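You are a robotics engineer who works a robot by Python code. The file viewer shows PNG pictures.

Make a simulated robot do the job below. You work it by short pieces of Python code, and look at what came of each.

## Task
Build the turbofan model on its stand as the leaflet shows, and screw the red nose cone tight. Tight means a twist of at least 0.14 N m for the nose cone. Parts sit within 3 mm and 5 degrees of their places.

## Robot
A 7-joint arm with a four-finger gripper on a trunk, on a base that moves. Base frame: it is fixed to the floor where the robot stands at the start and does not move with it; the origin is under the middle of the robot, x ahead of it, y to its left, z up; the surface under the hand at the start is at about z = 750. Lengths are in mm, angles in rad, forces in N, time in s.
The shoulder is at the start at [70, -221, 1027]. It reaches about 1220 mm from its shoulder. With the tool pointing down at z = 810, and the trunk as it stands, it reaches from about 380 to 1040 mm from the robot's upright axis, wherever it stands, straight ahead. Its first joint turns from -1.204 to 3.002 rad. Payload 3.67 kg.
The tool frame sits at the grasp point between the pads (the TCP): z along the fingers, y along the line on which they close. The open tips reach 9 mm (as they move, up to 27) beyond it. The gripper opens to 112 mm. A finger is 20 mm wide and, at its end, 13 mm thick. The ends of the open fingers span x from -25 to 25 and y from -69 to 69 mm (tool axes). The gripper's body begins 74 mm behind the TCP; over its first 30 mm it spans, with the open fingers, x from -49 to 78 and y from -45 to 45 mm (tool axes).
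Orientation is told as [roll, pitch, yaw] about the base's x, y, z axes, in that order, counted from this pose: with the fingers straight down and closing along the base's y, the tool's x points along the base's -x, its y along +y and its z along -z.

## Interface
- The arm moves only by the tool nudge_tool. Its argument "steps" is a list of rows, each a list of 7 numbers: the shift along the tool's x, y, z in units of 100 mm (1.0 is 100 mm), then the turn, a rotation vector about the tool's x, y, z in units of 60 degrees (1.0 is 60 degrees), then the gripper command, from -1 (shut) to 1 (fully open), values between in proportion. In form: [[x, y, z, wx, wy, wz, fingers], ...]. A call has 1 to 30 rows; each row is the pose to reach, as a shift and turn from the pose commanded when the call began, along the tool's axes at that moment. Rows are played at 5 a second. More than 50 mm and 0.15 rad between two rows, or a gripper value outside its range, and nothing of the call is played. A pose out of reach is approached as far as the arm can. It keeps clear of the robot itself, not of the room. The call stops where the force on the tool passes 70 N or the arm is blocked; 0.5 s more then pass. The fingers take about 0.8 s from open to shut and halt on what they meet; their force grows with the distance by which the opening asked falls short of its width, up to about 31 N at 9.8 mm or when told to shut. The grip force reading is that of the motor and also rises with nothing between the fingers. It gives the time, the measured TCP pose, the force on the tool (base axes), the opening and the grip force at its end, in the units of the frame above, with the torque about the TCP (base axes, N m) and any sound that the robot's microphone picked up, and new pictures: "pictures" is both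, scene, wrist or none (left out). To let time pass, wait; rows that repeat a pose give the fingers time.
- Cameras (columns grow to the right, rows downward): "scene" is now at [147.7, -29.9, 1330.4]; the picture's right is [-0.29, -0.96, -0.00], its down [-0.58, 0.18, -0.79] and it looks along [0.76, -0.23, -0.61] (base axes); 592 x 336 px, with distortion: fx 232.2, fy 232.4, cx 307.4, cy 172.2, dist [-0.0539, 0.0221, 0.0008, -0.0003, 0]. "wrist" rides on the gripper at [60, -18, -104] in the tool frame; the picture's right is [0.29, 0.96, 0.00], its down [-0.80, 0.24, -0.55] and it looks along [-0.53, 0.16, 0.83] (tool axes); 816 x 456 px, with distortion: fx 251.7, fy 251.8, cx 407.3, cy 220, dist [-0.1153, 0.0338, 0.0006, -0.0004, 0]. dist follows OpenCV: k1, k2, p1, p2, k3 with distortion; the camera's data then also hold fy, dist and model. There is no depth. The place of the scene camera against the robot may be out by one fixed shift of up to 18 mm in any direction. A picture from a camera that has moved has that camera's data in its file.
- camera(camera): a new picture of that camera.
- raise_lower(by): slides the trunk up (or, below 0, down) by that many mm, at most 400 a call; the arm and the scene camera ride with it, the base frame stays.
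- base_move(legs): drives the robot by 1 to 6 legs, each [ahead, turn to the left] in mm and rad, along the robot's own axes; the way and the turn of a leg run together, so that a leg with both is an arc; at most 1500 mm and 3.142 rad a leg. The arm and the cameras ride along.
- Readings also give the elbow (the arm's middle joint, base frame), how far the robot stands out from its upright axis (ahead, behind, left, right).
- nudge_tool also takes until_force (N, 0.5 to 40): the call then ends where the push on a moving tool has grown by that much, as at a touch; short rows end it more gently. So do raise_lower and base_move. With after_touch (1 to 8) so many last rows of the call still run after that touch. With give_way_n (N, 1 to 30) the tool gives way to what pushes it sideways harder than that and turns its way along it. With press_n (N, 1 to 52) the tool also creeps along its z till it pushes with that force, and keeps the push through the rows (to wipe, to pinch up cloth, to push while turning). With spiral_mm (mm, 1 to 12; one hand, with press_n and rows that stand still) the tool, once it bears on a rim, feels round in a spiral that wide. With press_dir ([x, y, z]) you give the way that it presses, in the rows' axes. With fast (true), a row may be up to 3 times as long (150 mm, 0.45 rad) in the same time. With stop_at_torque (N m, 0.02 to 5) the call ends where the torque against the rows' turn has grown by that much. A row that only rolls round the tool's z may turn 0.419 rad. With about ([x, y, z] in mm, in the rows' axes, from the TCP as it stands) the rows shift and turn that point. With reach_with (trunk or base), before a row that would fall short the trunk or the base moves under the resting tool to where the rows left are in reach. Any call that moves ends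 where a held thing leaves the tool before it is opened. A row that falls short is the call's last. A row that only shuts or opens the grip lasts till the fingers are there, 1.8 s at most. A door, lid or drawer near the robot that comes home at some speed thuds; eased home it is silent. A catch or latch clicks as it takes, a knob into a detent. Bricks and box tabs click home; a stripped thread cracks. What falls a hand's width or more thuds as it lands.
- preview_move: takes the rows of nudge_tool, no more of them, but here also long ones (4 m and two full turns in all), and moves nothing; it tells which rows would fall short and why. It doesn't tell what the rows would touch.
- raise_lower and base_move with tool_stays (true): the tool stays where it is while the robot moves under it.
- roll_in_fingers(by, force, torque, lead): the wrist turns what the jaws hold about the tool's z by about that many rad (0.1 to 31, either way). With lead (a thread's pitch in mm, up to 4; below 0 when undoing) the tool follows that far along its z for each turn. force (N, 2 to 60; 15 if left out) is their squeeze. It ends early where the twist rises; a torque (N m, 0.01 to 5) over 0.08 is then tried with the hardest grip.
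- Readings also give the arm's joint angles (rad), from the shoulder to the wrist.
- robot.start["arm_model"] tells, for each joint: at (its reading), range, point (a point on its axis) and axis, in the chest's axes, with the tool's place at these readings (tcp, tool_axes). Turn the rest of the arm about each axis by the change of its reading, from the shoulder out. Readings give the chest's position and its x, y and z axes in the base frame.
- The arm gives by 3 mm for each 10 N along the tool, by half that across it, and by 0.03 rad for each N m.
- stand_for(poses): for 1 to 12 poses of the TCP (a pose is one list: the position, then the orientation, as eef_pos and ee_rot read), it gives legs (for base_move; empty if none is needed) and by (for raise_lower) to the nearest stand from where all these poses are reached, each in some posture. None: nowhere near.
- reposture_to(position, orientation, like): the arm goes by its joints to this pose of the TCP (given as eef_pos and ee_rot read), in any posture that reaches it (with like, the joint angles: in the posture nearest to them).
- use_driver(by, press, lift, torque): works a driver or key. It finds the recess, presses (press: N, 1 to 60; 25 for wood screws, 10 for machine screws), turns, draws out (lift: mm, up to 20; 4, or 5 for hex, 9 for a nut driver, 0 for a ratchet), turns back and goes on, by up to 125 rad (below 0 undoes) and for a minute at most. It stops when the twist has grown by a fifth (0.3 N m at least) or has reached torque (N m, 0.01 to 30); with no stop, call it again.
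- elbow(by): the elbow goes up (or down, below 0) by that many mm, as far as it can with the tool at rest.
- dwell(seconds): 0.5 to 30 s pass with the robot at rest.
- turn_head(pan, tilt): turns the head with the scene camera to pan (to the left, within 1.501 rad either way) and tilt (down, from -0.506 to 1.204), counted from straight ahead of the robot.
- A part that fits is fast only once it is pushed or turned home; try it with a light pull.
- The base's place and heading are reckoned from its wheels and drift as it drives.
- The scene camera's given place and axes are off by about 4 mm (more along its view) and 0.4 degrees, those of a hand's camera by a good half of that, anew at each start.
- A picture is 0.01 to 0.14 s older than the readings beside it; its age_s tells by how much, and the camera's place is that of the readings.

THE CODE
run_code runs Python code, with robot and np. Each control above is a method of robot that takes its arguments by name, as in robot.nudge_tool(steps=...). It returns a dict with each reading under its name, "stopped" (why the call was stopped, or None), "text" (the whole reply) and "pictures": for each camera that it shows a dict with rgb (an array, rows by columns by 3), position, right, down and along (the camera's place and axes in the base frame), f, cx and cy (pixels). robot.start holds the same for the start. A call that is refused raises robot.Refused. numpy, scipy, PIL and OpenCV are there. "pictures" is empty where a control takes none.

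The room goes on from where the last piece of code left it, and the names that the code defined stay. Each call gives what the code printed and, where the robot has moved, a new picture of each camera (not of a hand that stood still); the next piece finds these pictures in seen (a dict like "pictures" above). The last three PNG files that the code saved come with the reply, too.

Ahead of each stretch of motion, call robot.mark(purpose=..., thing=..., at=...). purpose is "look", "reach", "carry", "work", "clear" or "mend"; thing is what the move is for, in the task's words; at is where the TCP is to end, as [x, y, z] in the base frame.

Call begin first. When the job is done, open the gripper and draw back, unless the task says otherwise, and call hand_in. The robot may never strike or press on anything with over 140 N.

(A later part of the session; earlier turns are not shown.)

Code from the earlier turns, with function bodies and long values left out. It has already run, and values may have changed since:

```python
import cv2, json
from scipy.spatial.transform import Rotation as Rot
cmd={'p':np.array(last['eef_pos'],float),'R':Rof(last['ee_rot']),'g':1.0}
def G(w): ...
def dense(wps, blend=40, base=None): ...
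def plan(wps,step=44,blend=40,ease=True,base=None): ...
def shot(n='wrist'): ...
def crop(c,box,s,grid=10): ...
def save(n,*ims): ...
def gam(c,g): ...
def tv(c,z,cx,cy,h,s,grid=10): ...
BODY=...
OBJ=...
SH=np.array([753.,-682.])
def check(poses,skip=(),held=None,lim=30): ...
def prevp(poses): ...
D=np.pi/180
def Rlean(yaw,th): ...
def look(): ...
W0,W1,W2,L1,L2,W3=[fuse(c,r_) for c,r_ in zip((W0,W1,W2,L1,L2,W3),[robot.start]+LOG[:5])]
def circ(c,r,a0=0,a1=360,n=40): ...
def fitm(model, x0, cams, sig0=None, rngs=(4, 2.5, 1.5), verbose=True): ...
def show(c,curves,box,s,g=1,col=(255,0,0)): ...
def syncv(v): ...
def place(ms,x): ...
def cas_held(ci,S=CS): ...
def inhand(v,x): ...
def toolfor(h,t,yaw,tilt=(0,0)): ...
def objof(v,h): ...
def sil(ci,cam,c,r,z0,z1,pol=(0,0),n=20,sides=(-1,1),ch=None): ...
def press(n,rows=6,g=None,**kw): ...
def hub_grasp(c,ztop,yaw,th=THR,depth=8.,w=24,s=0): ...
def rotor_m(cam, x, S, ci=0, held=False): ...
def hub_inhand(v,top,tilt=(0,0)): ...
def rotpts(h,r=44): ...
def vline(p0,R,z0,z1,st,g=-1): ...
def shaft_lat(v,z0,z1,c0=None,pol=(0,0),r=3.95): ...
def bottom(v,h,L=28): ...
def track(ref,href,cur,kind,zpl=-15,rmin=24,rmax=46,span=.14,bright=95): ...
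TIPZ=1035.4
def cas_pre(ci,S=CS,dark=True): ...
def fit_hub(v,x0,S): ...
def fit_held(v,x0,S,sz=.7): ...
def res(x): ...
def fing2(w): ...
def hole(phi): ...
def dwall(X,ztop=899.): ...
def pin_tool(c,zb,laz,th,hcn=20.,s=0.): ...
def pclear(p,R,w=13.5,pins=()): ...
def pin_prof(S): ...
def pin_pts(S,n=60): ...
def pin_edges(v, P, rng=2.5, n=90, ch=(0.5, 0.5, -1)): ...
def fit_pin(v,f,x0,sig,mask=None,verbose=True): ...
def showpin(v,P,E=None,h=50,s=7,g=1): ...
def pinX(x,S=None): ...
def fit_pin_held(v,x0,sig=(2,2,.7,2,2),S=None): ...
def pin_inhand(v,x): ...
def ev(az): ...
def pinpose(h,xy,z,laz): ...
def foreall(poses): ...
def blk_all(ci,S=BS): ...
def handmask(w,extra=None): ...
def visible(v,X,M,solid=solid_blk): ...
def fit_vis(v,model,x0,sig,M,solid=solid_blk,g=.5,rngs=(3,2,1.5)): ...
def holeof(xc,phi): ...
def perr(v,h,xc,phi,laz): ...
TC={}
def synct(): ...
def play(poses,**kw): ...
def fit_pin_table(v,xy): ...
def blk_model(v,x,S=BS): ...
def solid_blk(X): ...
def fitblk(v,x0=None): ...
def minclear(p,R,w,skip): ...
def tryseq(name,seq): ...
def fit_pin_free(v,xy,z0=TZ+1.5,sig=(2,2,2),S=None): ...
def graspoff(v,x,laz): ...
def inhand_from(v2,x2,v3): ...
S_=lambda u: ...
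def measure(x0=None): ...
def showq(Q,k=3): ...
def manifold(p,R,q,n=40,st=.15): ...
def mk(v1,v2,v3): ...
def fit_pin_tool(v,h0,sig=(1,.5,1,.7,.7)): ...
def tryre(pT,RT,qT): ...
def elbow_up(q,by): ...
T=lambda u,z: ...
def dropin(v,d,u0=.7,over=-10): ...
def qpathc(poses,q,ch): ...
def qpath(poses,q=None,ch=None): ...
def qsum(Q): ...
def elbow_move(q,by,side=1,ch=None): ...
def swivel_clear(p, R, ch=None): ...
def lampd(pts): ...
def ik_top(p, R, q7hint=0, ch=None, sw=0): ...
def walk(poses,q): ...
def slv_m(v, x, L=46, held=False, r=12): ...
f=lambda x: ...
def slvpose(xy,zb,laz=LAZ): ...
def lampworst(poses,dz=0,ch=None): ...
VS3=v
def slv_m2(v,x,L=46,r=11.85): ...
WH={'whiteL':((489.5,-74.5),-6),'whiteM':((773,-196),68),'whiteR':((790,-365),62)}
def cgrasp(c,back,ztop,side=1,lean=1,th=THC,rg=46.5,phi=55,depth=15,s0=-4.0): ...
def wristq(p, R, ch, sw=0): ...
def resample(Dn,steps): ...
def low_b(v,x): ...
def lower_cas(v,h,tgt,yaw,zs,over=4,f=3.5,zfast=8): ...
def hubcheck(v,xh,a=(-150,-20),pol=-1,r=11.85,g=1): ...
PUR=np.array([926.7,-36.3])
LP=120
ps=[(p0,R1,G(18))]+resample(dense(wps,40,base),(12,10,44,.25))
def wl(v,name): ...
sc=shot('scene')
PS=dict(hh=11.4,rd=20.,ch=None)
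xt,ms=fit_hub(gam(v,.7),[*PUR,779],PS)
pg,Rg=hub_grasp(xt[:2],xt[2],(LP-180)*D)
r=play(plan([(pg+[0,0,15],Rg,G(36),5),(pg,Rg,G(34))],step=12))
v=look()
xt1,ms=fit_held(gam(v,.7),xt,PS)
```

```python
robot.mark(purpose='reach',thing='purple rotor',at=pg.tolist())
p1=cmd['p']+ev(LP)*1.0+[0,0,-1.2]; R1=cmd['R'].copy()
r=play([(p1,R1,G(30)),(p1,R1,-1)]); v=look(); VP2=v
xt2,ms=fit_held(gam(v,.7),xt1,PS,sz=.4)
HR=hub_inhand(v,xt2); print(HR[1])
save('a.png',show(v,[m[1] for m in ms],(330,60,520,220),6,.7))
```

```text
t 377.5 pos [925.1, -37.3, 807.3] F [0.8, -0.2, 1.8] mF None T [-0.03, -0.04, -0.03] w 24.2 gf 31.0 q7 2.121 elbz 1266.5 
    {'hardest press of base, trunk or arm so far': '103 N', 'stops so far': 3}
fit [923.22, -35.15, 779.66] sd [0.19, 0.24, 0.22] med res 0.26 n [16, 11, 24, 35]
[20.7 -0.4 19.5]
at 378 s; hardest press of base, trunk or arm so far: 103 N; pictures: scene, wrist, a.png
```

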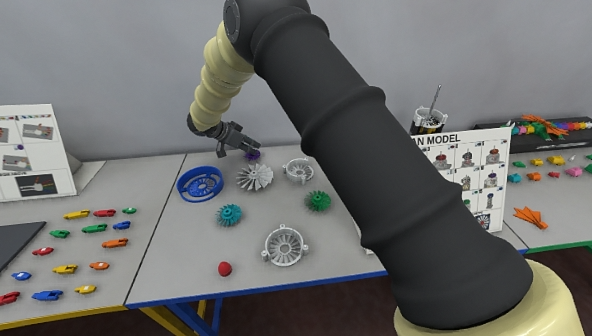

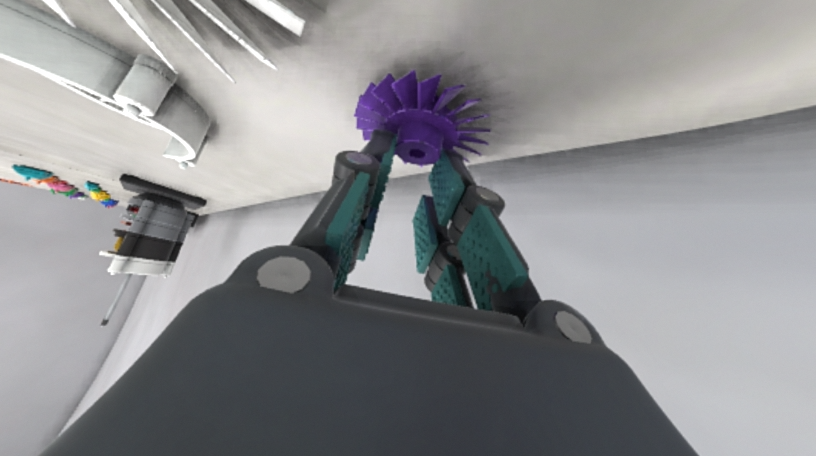

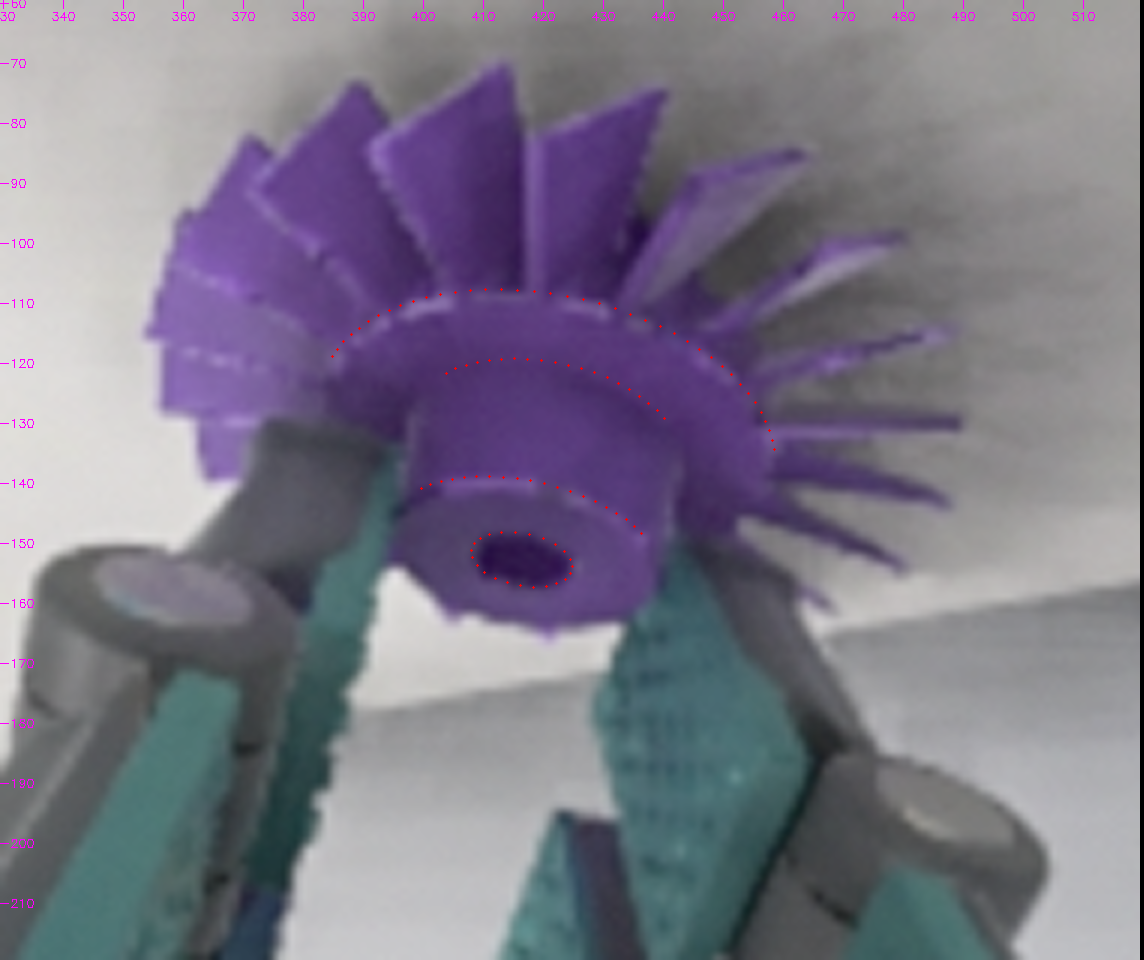

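```python
OBJ.pop('purple',None)
synct(); p0,R1=cmd['p'].copy(),cmd['R'].copy()
pe,Re=toolfor(HR,[*SH,TIPZ+30+27],-65.9)
wp=[(p0+[-6,0,70],R1,-1,50),(np.array([800,-430,pe[2]+6]),Re,-1,150),(pe,Re,-1)]
ps=resample(dense(wp),(16,9,44,.35))
check([(p0,R1,-1)]+ps,skip=('table',),held=rotpts(HR,34),lim=40); qsum(qpath(ps)); print(min(lampworst(ps))); prevp(ps)
robot.mark(purpose='carry',thing='purple rotor',at=toolfor(HR,[*SH,929],-65.9)[0].tolist())
r=play(ps); v=look(); VP3=v
xo=objof(v,HR); print(xo,bottom(v,HR,30))
HR2=track(VP2,HR,v,'purple',rmin=22,rmax=34)
c_,dv=shaft_lat(v,TIPZ-60,TIPZ-14,r=3.9)
save('a.png',show(v,[m[1] for m in rotor_m(v,np.r_[xo[:3],xo[4:]],PS,held=True)]+[m[1] for m in sil(0,v,c_,3.9,TIPZ-60,TIPZ)]+[circ((*c_,TIPZ),3.8)],(340,0,510,190),6,.8))
```

```text
clear: {'wall': (24, 0.0), 'shaft': (28, 20.3), 'fan': (26, 1.3), 'blue': (25, 0.0)} wrist-shoulder 717 845 rows 22
end q [2.81, 0.55, -0.1, 1.59, -1.33, -0.94, 1.48] err 0.2 fore 247.0 lamp 151.0 @ 11 elbz max 1477.0 dq 0.07
143
every row is in reach
t 382.2 pos [760.3, -686.6, 1119.5] F [0.3, -0.2, -0.7] mF None T [-0.01, 0.0, 0.02] w 24.2 gf 30.8 q7 1.475 elbz 1442.9 
    {'hardest press of base, trunk or arm so far': '103 N', 'stops so far': 3}
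[ 758.9 -685.1 1091.2  -65.6    0.2    0.4] [ 758.7 -685.  1061.2]
track shift [-0.11, -0.25, 0.02] rot deg [-0.0, 0.18, -0.14] n 228
shaft lateral -0.51 r 3.76 -> [ 758.7 -685.1] view dir [0.55, -0.84]
at 382 s; hardest press of base, trunk or arm so far: 103 N; pictures: scene, wrist, a.png
```

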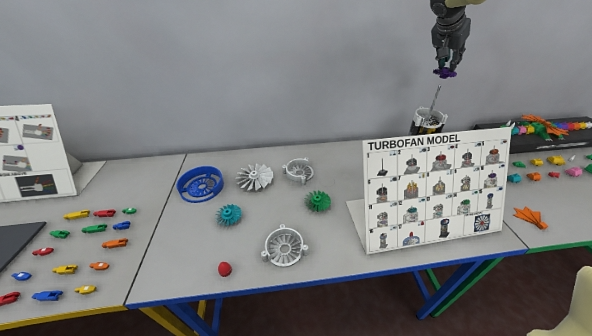

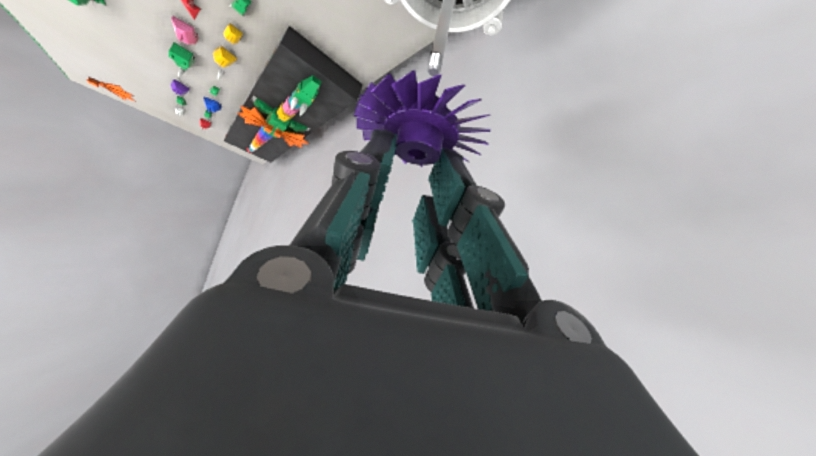

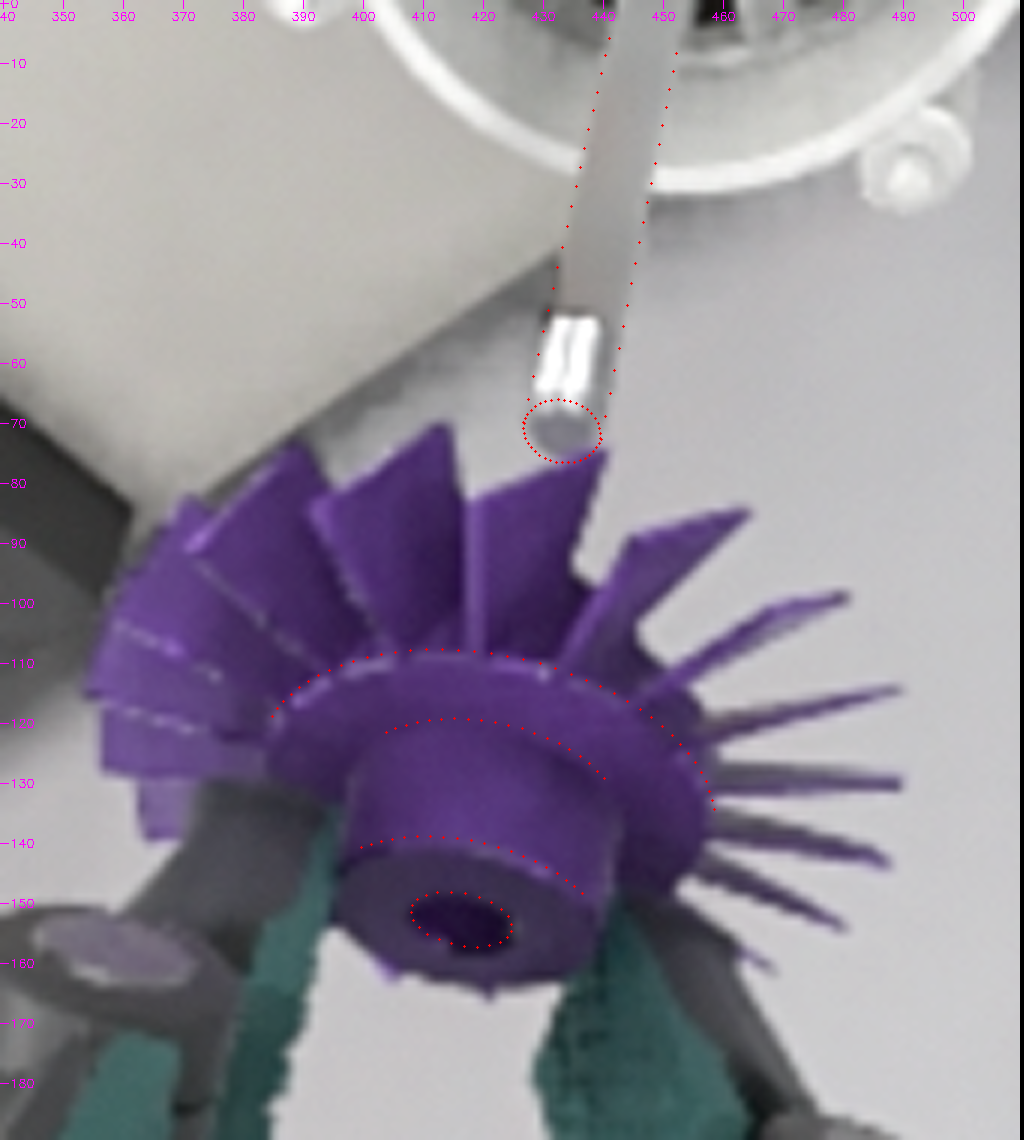

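```python
def thread(v,h,tgt,L=30,gap=4,depth=10,f=2.0):
    syncv(v); b=bottom(v,h,L); p1=cmd['p']+np.r_[np.array(tgt)-b[:2],TIPZ+gap-b[2]]; R1=cmd['R'].copy()
    ps=plan([(p1+[0,0,8],R1,-1,3),(p1,R1,-1)],step=5,ease=False)+vline(p1,R1,gap,-depth,2)
    r=play(ps,until_force=f); v=look(); print('bottom',bottom(v,h,L).round(1)); return r,v
robot.mark(purpose='carry',thing='purple rotor',at=toolfor(HR,[*SH,929],-65.9)[0].tolist())
r,v=thread(v,HR2,c_)
HR3=track(VP2,HR,v,'purple',rmin=22,rmax=34)
c2,dv=shaft_lat(v,TIPZ-70,TIPZ-30,r=3.9); b=bottom(v,HR3,30); print(b,(b[:2]-c2)@[-dv[1],dv[0]])
save('a.png',crop(gam(v,.8),(340,0,510,190),5))
```

```text
t 384.6 pos [762.2, -685.4, 1094.3] F [-0.5, 0.7, -0.4] mF None T [0.0, -0.01, -0.01] w 24.2 gf 30.4 q7 1.518 elbz 1437.9 STOP stopped in row 10: the force on the tool changed by as much as was asked; the commanded pose now lies on the r
    {'hardest press of base, trunk or arm so far': '103 N', 'stops so far': 3}
bottom [ 759.6 -683.4 1036.6]
track shift [-0.01, -0.18, 0.07] rot deg [-0.19, 0.45, -0.2] n 228
shaft lateral -0.22 r 3.83 -> [ 758.9 -684.9] view dir [0.54, -0.84]
[ 759.6 -683.4 1036.6] 1.4045038385470983
at 385 s; hardest press of base, trunk or arm so far: 103 N; pictures: scene, wrist, a.png
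```

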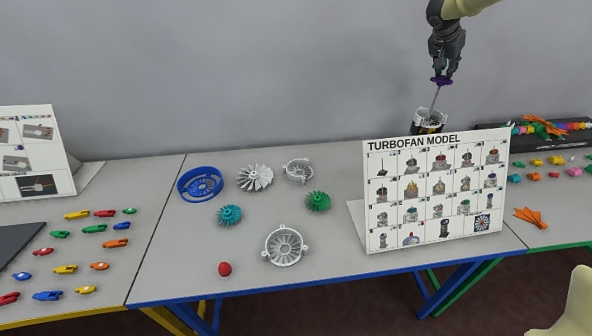

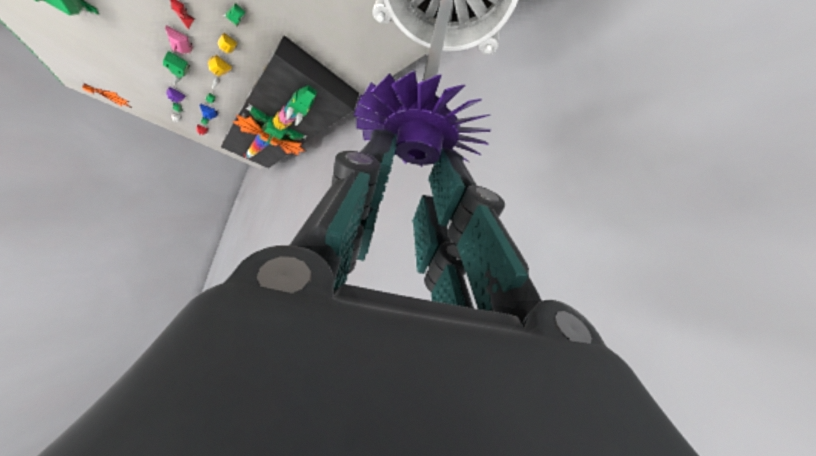

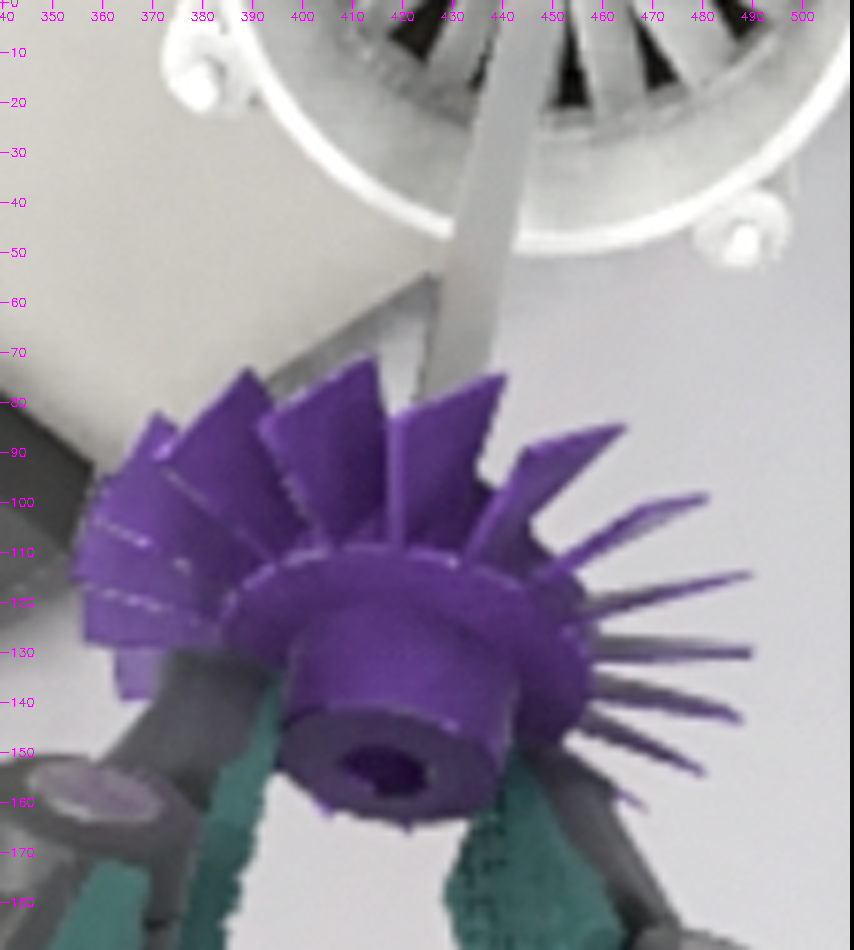

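```python
syncv(v); t=np.array([-dv[1],dv[0]])
p1=cmd['p']+np.r_[-1.4*t+0.4*dv,0.5]; R1=cmd['R'].copy()
robot.mark(purpose='work',thing='purple rotor',at=toolfor(HR,[*SH,929],-65.9)[0].tolist())
r=play([(p1,R1,-1)]+vline(p1,R1,0,-12,1.7),until_force=2.0); v=look()
HR3=track(VP2,HR,v,'purple',rmin=22,rmax=34)
c2,dv=shaft_lat(v,TIPZ-70,TIPZ-35,r=3.9); b=bottom(v,HR3,30); print(b,(b[:2]-c2)@[-dv[1],dv[0]])
```

```text
t 385.8 pos [760.7, -689.1, 1094.3] F [0.5, -0.2, -0.5] mF None T [0.0, -0.01, 0.01] w 24.2 gf 30.6 q7 1.517 elbz 1436.7 STOP stopped in row 3: the force on the tool changed by as much as was asked; the commanded pose now lies on the ro
    {'hardest press of base, trunk or arm so far': '103 N', 'stops so far': 3}
track shift [0.0, -0.2, 0.08] rot deg [-0.12, 0.5, -0.19] n 228
shaft lateral -0.53 r 3.79 -> [ 758.7 -685.1] view dir [0.55, -0.83]
[ 758.5 -686.4 1036.5] -0.8071929753185787
at 386 s; hardest press of base, trunk or arm so far: 103 N; pictures: scene, wrist
```

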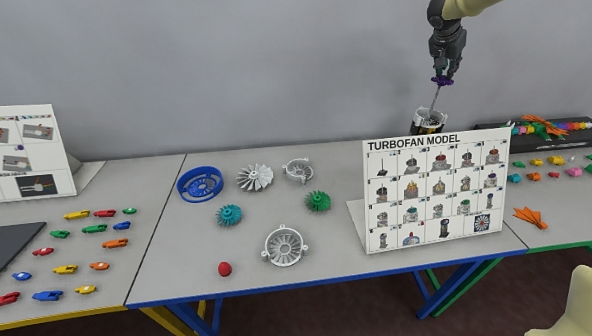

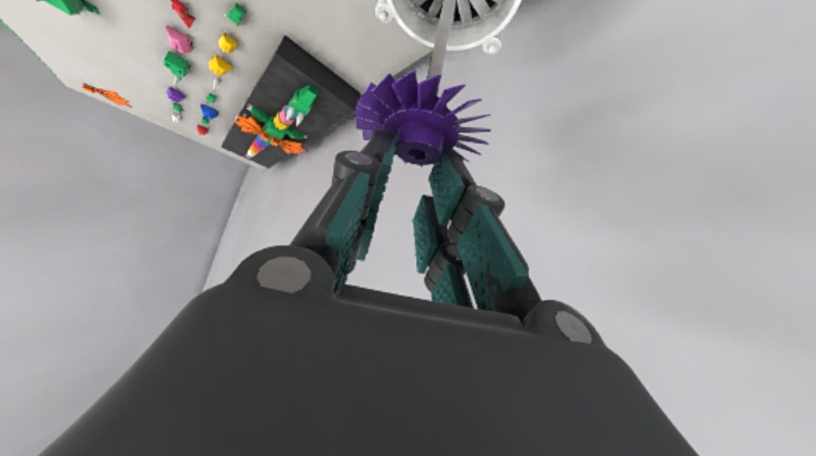

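```python
robot.mark(purpose='work',thing='purple rotor',at=toolfor(HR,[*SH,929],-65.9)[0].tolist())
r=press(4,rows=3,spiral_mm=3); print(r['text'][:400]); v=look()
HR3=track(VP2,HR,v,'purple',rmin=22,rmax=34)
c2,dv=shaft_lat(v,TIPZ-75,TIPZ-45,r=3.9); b=bottom(v,HR3,30); print(b,(b[:2]-c2)@[-dv[1],dv[0]],objof(v,HR3))
save('a.png',crop(gam(v,.8),(340,0,510,190),5))
```

```text
t 394.4 pos [762.2, -686.7, 1038.2] F [0.5, -0.7, -0.6] mF [-0.18, 0.18, 0.06] T [-0.02, 0.02, 0.03] w 24.2 gf 30.9 q7 1.593 elbz 1428.6 
    {'the tool went since the first touch': [0.1, 0.5, -55.0], 'hardest press of base, trunk or arm so far': '103 N', 'stops so far': 3}
time: 394.4
eef_pos: [762.2, -686.7, 1038.2]
ee_rot: [-0.004, -0.712, -1.143]
ft_force: [0.5, -0.7, -0.6]
mean force: [-0.18, 0.18, 0.06]
ft_torque: [-0.02, 0.02, 0.03]
grip_width: 24.2
finger_force: 30.9
joint angles: [2.735, 0.541, -0.147, 1.651, -1.377, -0.833, 1.593]
elbow: [277.6, -491.6, 1428.6]
joints allow a turn about the tool's z of: [3.142, -4.538]
the tool went since the first touch: [
track shift [-0.03, -0.1, 0.09] rot deg [-0.29, 0.37, -0.31] n 228
shaft lateral -0.18 r 4.83 -> [ 758.9 -684.9] view dir [0.54, -0.84]
[ 758.8 -683.3  979.4] 0.7764829322974482 [ 759.5 -683.9 1009.4  -66.1    1.3    1.3]
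at 394 s; hardest press of base, trunk or arm so far: 103 N; pictures: scene, wrist, a.png
```

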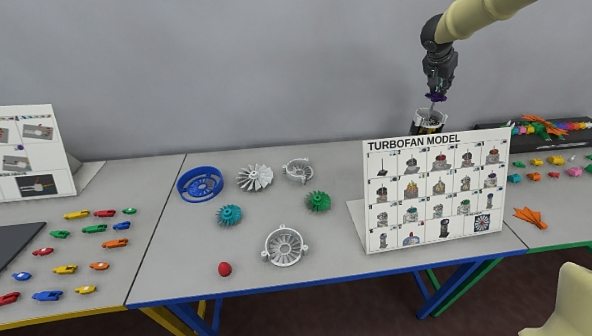

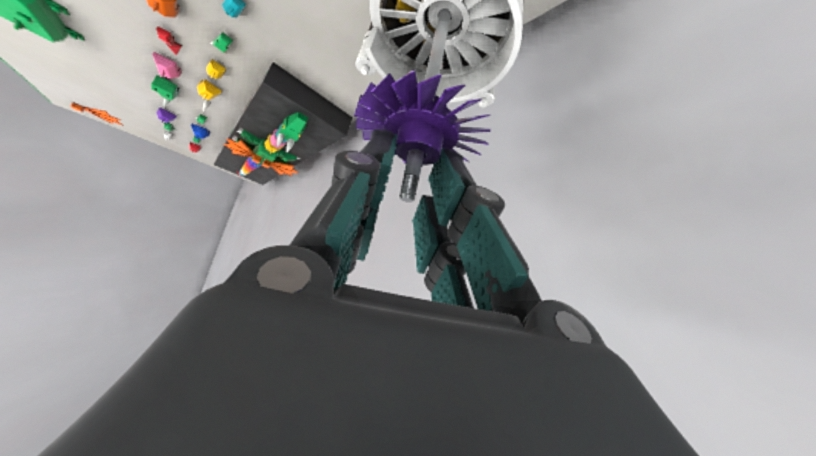

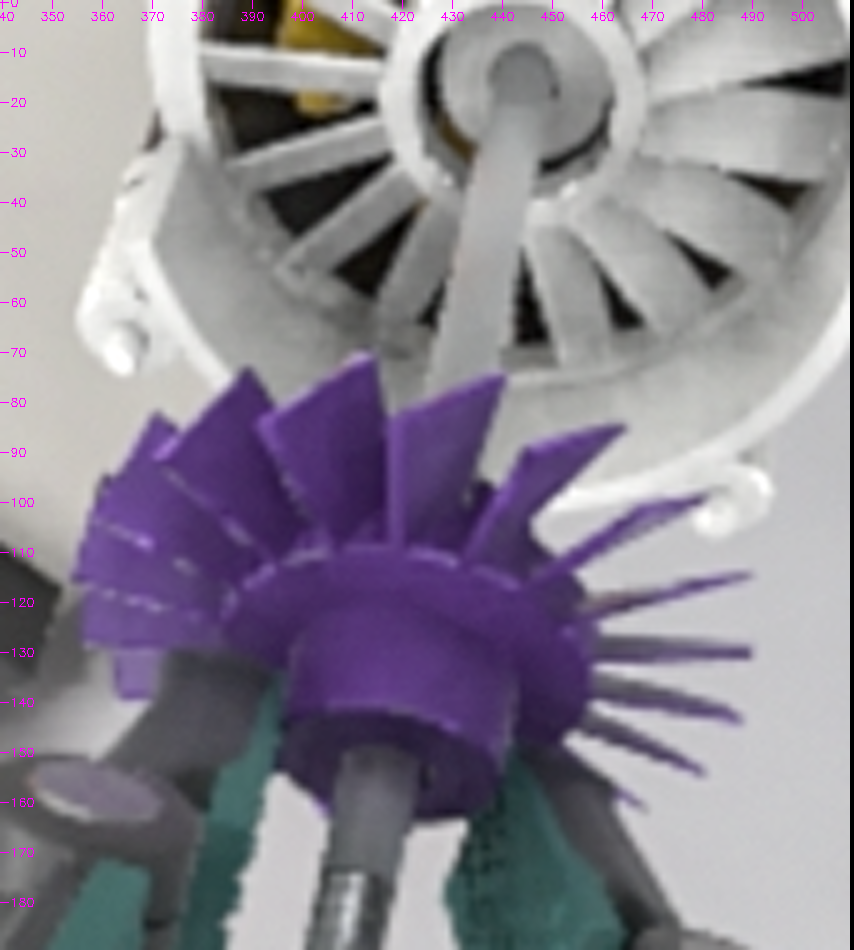

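```python
def slide(v,h,zs,yaw,L=30,g=G(20),fast=14,f=3.0,xy=None):
    syncv(v); xo=objof(v,h); xy=xo[:2] if xy is None else xy
    p1,R1=toolfor(h,[*xy,zs+L+fast],yaw)
    cmd['g']=g
    ps=resample(dense([(p1,R1,g)]),(8,5,15,.4))
    r=play(ps); r=play(vline(p1,R1,fast,-4,2.6,g),until_force=f); v=look(); print('bottom',bottom(v,h,L).round(1)); return r,v
robot.mark(purpose='carry',thing='purple rotor',at=toolfor(HR,[*SH,929],-65.9)[0].tolist())
r,v=slide(v,HR3,899,-65.9,xy=(759.0,-684.3))
save('a.png',crop(gam(v,.8),(290,0,570,240),4))
```

```text
t 395.9 pos [759.8, -685.9, 972.8] F [-1.0, -0.3, -0.2] mF None T [-0.01, 0.01, -0.02] w 24.2 gf 10.4 q7 1.794 elbz 1415.8 
    {'hardest press of base, trunk or arm so far': '103 N', 'stops so far': 3}
t 398.0 pos [759.7, -687.0, 957.3] F [-0.3, 0.2, 0.1] mF None T [0.04, 0.02, -0.03] w 24.2 gf 10.7 q7 1.826 elbz 1411.6 STOP stopped in row 7: the force on the tool changed by as much as was asked; the commanded pose now lies on the ro
    {'hardest press of base, trunk or arm so far': '103 N', 'stops so far': 3}
bottom [ 758.8 -685.4  898.9]
at 398 s; hardest press of base, trunk or arm so far: 103 N; pictures: scene, wrist, a.png
```

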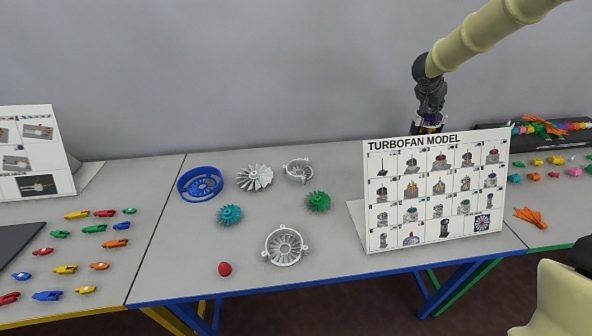

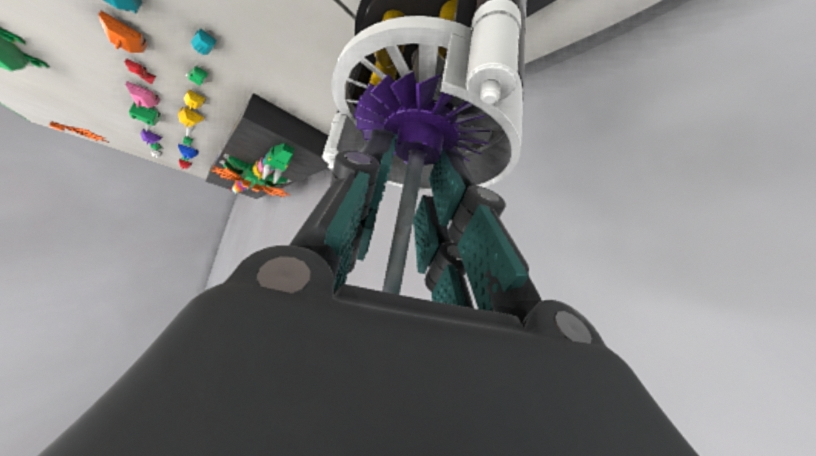

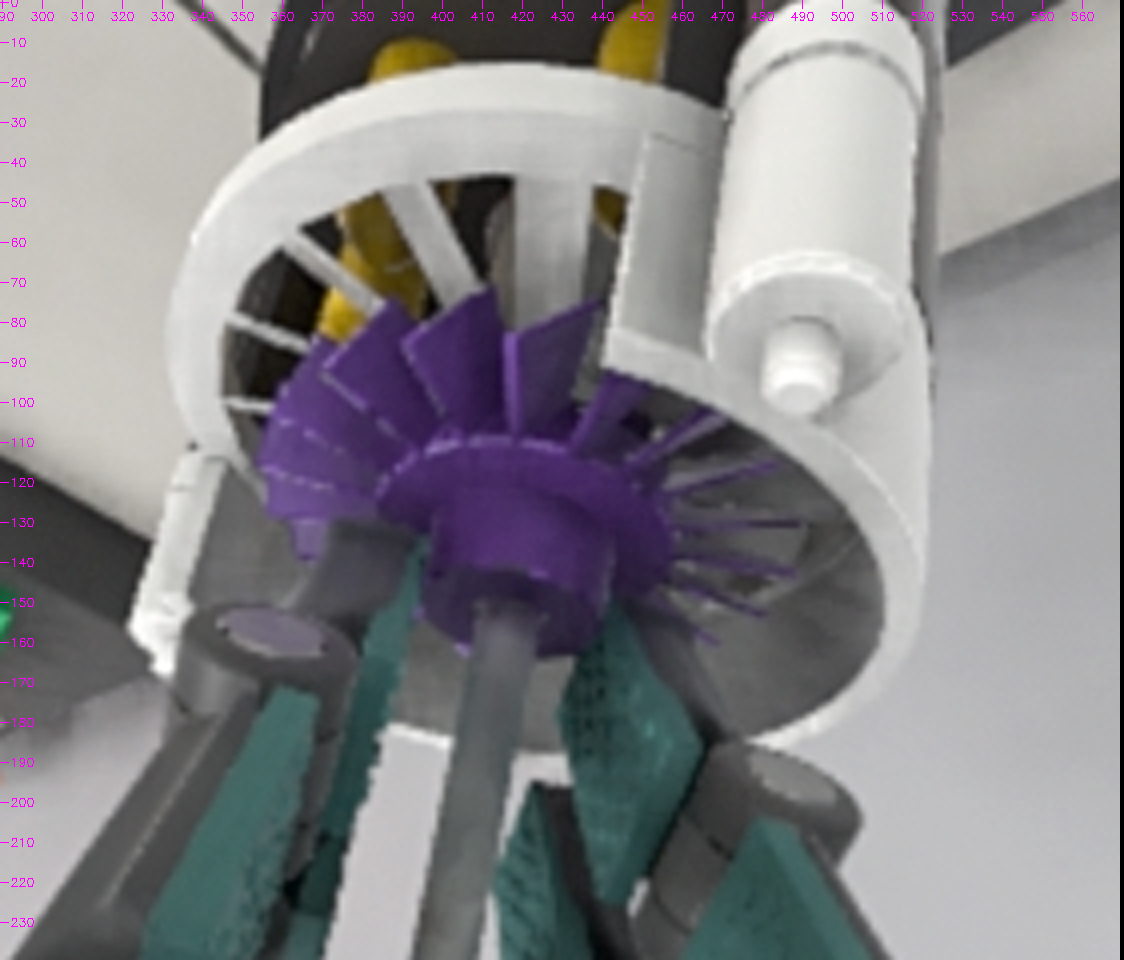

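```python
syncv(v); TC.update(p=cmd['p'].copy(),R=cmd['R'].copy())
p0,R1=cmd['p'].copy(),cmd['R'].copy(); e=ev(114)
base=dict(p=p0,R=R1,g=G(32))
opts={}
for k in('whiteM','whiteL'):
    c,bk=WH[k]; pg,Rg=cgrasp(c,bk,780); la=bk+145
    mid=np.array([730,-420,985.]) if k=='whiteM' else np.array([660,-280,985.])
    wps=[(p0+[0,0,26],R1,G(32),12),(p0+[0,0,36]+e*65,R1,G(32),30),(mid,Rlean(((114+la)/2-180-5)*D,38*D),G(26),100),(pg+[0,0,85],Rg,G(22),45),(pg+[0,0,35],Rg,G(22))]
    ps=[(p0,R1,G(32))]+resample(dense(wps,40,base),(11,10,44,.25)); opts[k]=(ps,pg,Rg)
    check(ps,skip=('stack',),lim=45); Q=qpath(ps+[(pg,Rg,0)]); qsum(Q); print(Q[:,[4,5,6,8]].round(1).T,min(lampworst(ps))); prevp(ps+[(pg,Rg,0)])
```

```text
clear: {'leaf': (29, 11.3), 'shaft': (10, 1.3), 'whiteM': (18, 20.0)} wrist-shoulder 548 712 rows 21
end q [2.32, 0.58, 0.45, 2.07, -2.03, -0.3, 1.15] err 0.2 fore 7.0 lamp 157.0 @ 17 elbz max 1467.0 dq 0.16
[[ -1.5  -1.5  -1.5  -1.5  -1.5  -1.5  -1.6  -1.6  -1.6  -1.7  -1.7  -1.7  -1.7  -1.8  -1.8  -1.8  -1.8  -1.7  -1.7  -1.8  -1.9  -2. ]
 [ -0.7  -0.7  -0.7  -0.7  -0.7  -0.7  -0.7  -0.6  -0.6  -0.5  -0.5  -0.4  -0.4  -0.3  -0.3  -0.2  -0.1   0.   -0.   -0.2  -0.2  -0.3]
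 [  1.8   1.8   1.8   1.8   1.8   1.9   1.8   1.8   1.7   1.6   1.6   1.5   1.5   1.4   1.4   1.3   1.2   1.1   1.    1.    1.1   1.1]
 [136.6 144.4 152.6 150.9 146.7 138.6 128.4 119.3 112.3 106.2  99.2  91.   81.1  70.2  60.1  54.6  56.4  64.3  60.2  40.9  31.2   7. ]] 148
every row is in reach
clear: {'leaf': (23, 10.0), 'shaft': (10, 1.3), 'whiteL': (16, 22.0)} wrist-shoulder 443 712 rows 23
end q [2.63, -0.32, 0.57, 2.37, -1.53, -0.63, 2.83] err 0.2 fore 105.0 lamp 172.0 @ 12 elbz max 1512.0 dq 0.12
[[ -1.5  -1.5  -1.5  -1.5  -1.5  -1.5  -1.5  -1.5  -1.5  -1.4  -1.4  -1.4  -1.3  -1.3  -1.3  -1.3  -1.3  -1.3  -1.3  -1.3  -1.4  -1.4  -1.4  -1.5]
 [ -0.7  -0.7  -0.7  -0.7  -0.7  -0.8  -0.8  -0.8  -0.8  -0.8  -0.8  -0.8  -0.8  -0.8  -0.8  -0.8  -0.8  -0.8  -0.8  -0.7  -0.7  -0.7  -0.7  -0.6]
 [  1.8   1.8   1.8   1.8   1.9   1.9   1.9   2.    2.    2.    2.1   2.1   2.1   2.2   2.2   2.3   2.3   2.4   2.5   2.5   2.6   2.7   2.7   2.8]
 [136.6 144.4 152.6 150.9 146.8 141.  132.8 123.7 115.4 108.1 104.6 111.  123.8 140.6 160.4 182.  206.7 235.  265.7 297.2 312.8 309.3 306.6 300.1]] 148
every row is in reach
at 398 s; hardest press of base, trunk or arm so far: 103 N; pictures: scene, wrist
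```

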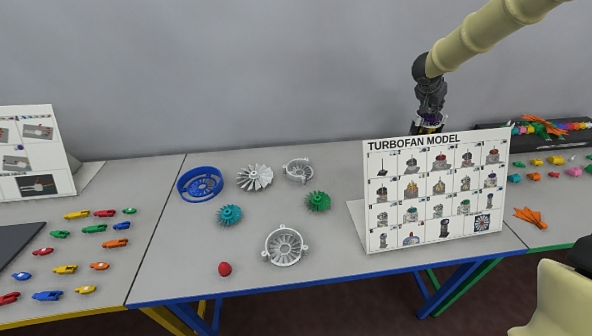

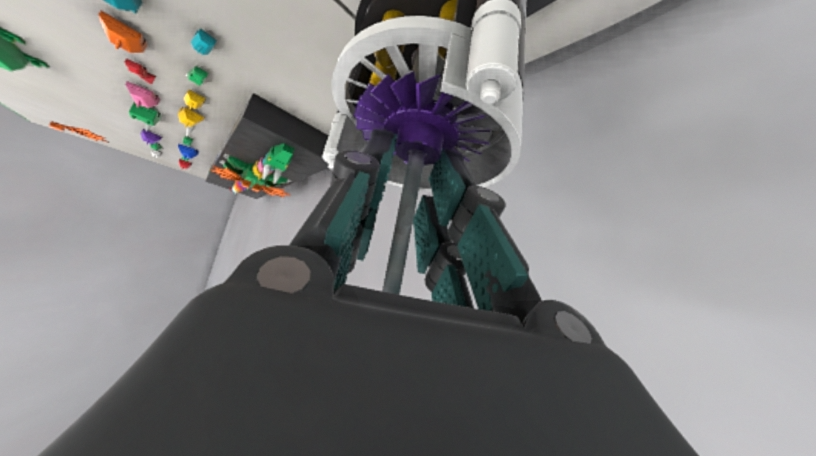

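```python
c,bk=WH['whiteL']; pg,Rg=cgrasp(c,bk,780.5)
wps=[(p0+[0,0,26],R1,G(32),12),(p0+[0,0,36]+e*62,R1,G(32),30),(np.array([700,-230,975.]),Rlean((122-180)*D,38*D),G(26),130),(pg+[0,0,85],Rg,G(22),45),(pg+[0,0,35],Rg,G(22))]
ps=[(p0,R1,G(32))]+resample(dense(wps,40,base),(11,10,44,.25))
check(ps,skip=('stack',),lim=60); Q=qpath(ps+[(pg,Rg,0)]); qsum(Q); print([p.round().tolist() for p,R,g in ps[:7]]); prevp(ps+[(pg,Rg,0)])
robot.mark(purpose='clear',thing='purple rotor',at=ps[4][0].tolist())
r=play(ps[:5]); VR1=look()
robot.mark(purpose='reach',thing='white casing',at=pg.tolist())
r=play(ps[5:]); v=look(); print(r['joint angles'])
x=fitm(lambda x:place(cas_pre(0),[*x[:4],0,0]),[*c,750.2,bk],[v],[4,4,1,5],rngs=(6,4,3,2,1.5))
save('a.png',show(v,[m[1] for m in place(cas_pre(0),[*x,0,0])],(230,0,470,190),4,1.5))
save('b.png',show(VR1,[m[1] for m in rotor_m(VR1,np.r_[SH,929,0,0],PS)]+[circ((*SH,929),49.9,0,360,90)],(300,0,560,220),4,.8))
```

```text
clear: {'leaf': (50, 9.7), 'table': (51, 22.0), 'shaft': (10, 1.3), 'whiteL': (16, 22.0)} wrist-shoulder 443 712 rows 23
end q [2.63, -0.32, 0.56, 2.37, -1.53, -0.63, 2.82] err 0.2 fore 115.0 lamp 157.0 @ 12 elbz max 1503.0 dq 0.12
[[759.0, -687.0, 957.0], [759.0, -687.0, 970.0], [757.0, -681.0, 983.0], [749.0, -663.0, 987.0], [739.0, -638.0, 991.0], [732.0, -605.0, 992.0], [728.0, -562.0, 990.0]]
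every row is in reach
t 399.7 pos [738.1, -637.5, 990.1] F [0.1, 0.1, -0.4] mF None T [-0.02, -0.01, 0.0] w 32.6 gf 0.1 q7 1.854 elbz 1443.2 
    {'hardest press of base, trunk or arm so far': '103 N', 'stops so far': 3}
t 403.8 pos [520.5, -40.6, 834.6] F [-0.9, -0.4, -1.2] mF None T [0.01, 0.01, 0.01] w 21.9 gf 0.0 q7 2.726 elbz 1462.3 
    {'hardest press of base, trunk or arm so far': '103 N', 'stops so far': 3}
[2.606, -0.145, 0.648, 2.374, -1.501, -0.805, 2.726]
fit [490.16, -74.96, 748.84, -8.75] sd [0.06, 0.07, 0.08, 0.08] med res 0.25 n [30, 30, 25, 20, 50, 20, 12, 13, 9, 12]
at 404 s; hardest press of base, trunk or arm so far: 103 N; pictures: scene, wrist, a.png, b.png
```

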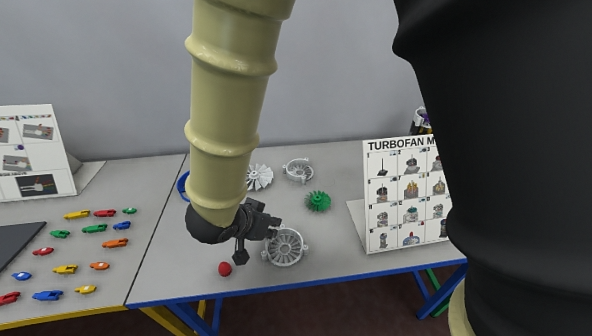

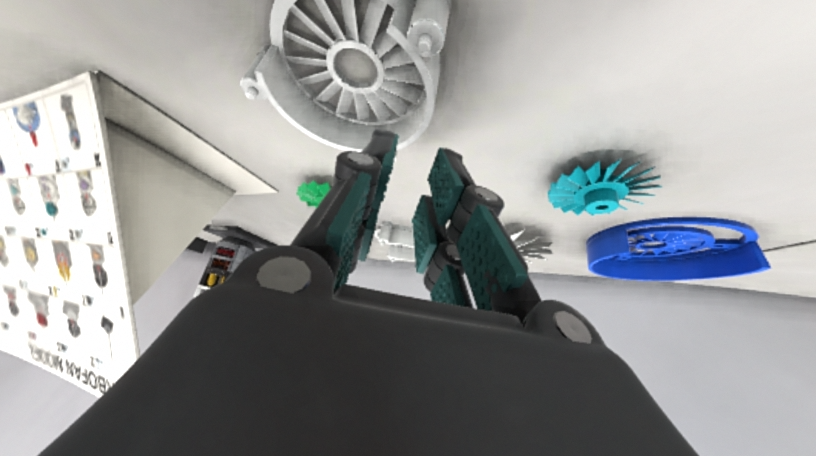

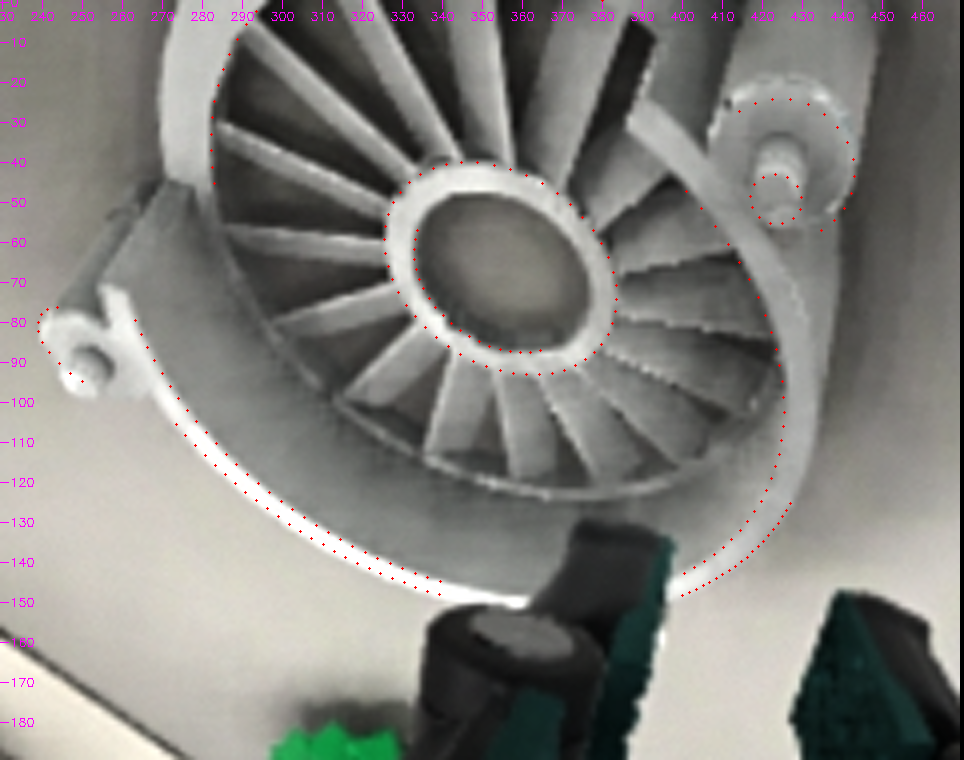

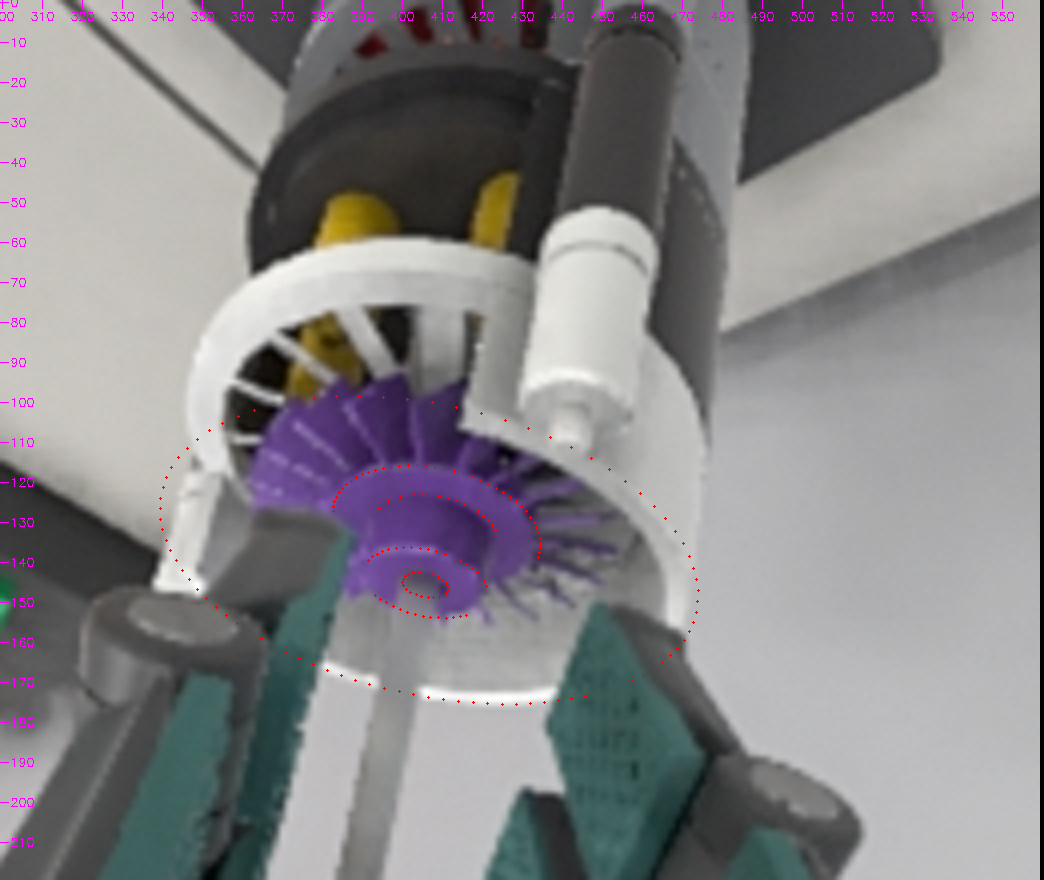

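```python
xc=x.copy(); VL0=v
pg,Rg=cgrasp(xc[:2],xc[3],xc[2]+30.3)
syncv(v); print(pg-v['tp'],minclear(pg,Rg,22,('whiteL',)),BODY.min(0),BODY.max(0))
robot.mark(purpose='reach',thing='white casing',at=pg.tolist())
ps=plan([(pg+[0,0,20],Rg,G(22),5),(pg,Rg,G(20))],step=13)
r=play(ps); v=look(); VL1=v
x=fitm(lambda x:place(cas_held(0),[*x[:4],0,0]),xc,[v],[3,3,1,2],rngs=(4,3,2,1.5))
pg2,Rg2=cgrasp(x[:2],x[3],x[2]+30.3); err=v['tR'].T@(pg2-v['tp']); print('tool-frame error',err,Rot.from_matrix(Rg2@v['tR'].T).as_rotvec()/D)
if np.linalg.norm(err)<2.5:
    xc=x.copy()
    r=play([(cmd['p'].copy(),cmd['R'].copy(),-1)]); v=look()
    x=fitm(lambda x:place(cas_held(0),x),[*xc,0,0],[v],[3,3,1,3,2,2],rngs=(5,3,2,1.5))
    H2=inhand(v,x); print(H2[1])
    save('a.png',show(v,[m[1] for m in place(cas_held(0),x)],(210,0,470,220),4,1.5))
```

```text
[  2.9  -1.8 -34.6] ('cone', 27, 15) [ -49.8  -49.9 -271.7] [ 90.   49.9 -74. ]
t 405.1 pos [523.2, -40.6, 800.8] F [0.1, -0.7, 0.1] mF None T [0.02, 0.04, 0.0] w 19.3 gf 0.0 q7 2.829 elbz 1434.9 
    {'hardest press of base, trunk or arm so far': '103 N', 'stops so far': 3}
fit [489.74, -72.98, 749.25, -7.48] sd [0.03, 0.07, 0.07, 0.07] med res 0.27 n [35, 16, 17, 45, 25, 30, 30, 18, 10, 10]
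tool-frame error [ 1.   0.5 -0.4] [0.1 0.1 1.1]
t 405.7 pos [523.3, -40.6, 800.7] F [0.0, 0.0, -0.7] mF [-0.17, -0.19, 0.08] T [0.01, 0.0, 0.0] w 6.2 gf 30.2 q7 2.829 elbz 1434.9 
    {'hardest press of base, trunk or arm so far': '103 N', 'stops so far': 3}
fit [489.3, -75.24, 750.24, -6.78, -1.8, 1.3] sd [0.04, 0.12, 0.09, 0.09, 0.07, 0.07] med res 0.26 n [38, 15, 21, 45, 25, 30, 30, 20, 16, 9]
[ 29.3 -48.1  40.6]
at 406 s; hardest press of base, trunk or arm so far: 103 N; pictures: scene, wrist, a.png
```

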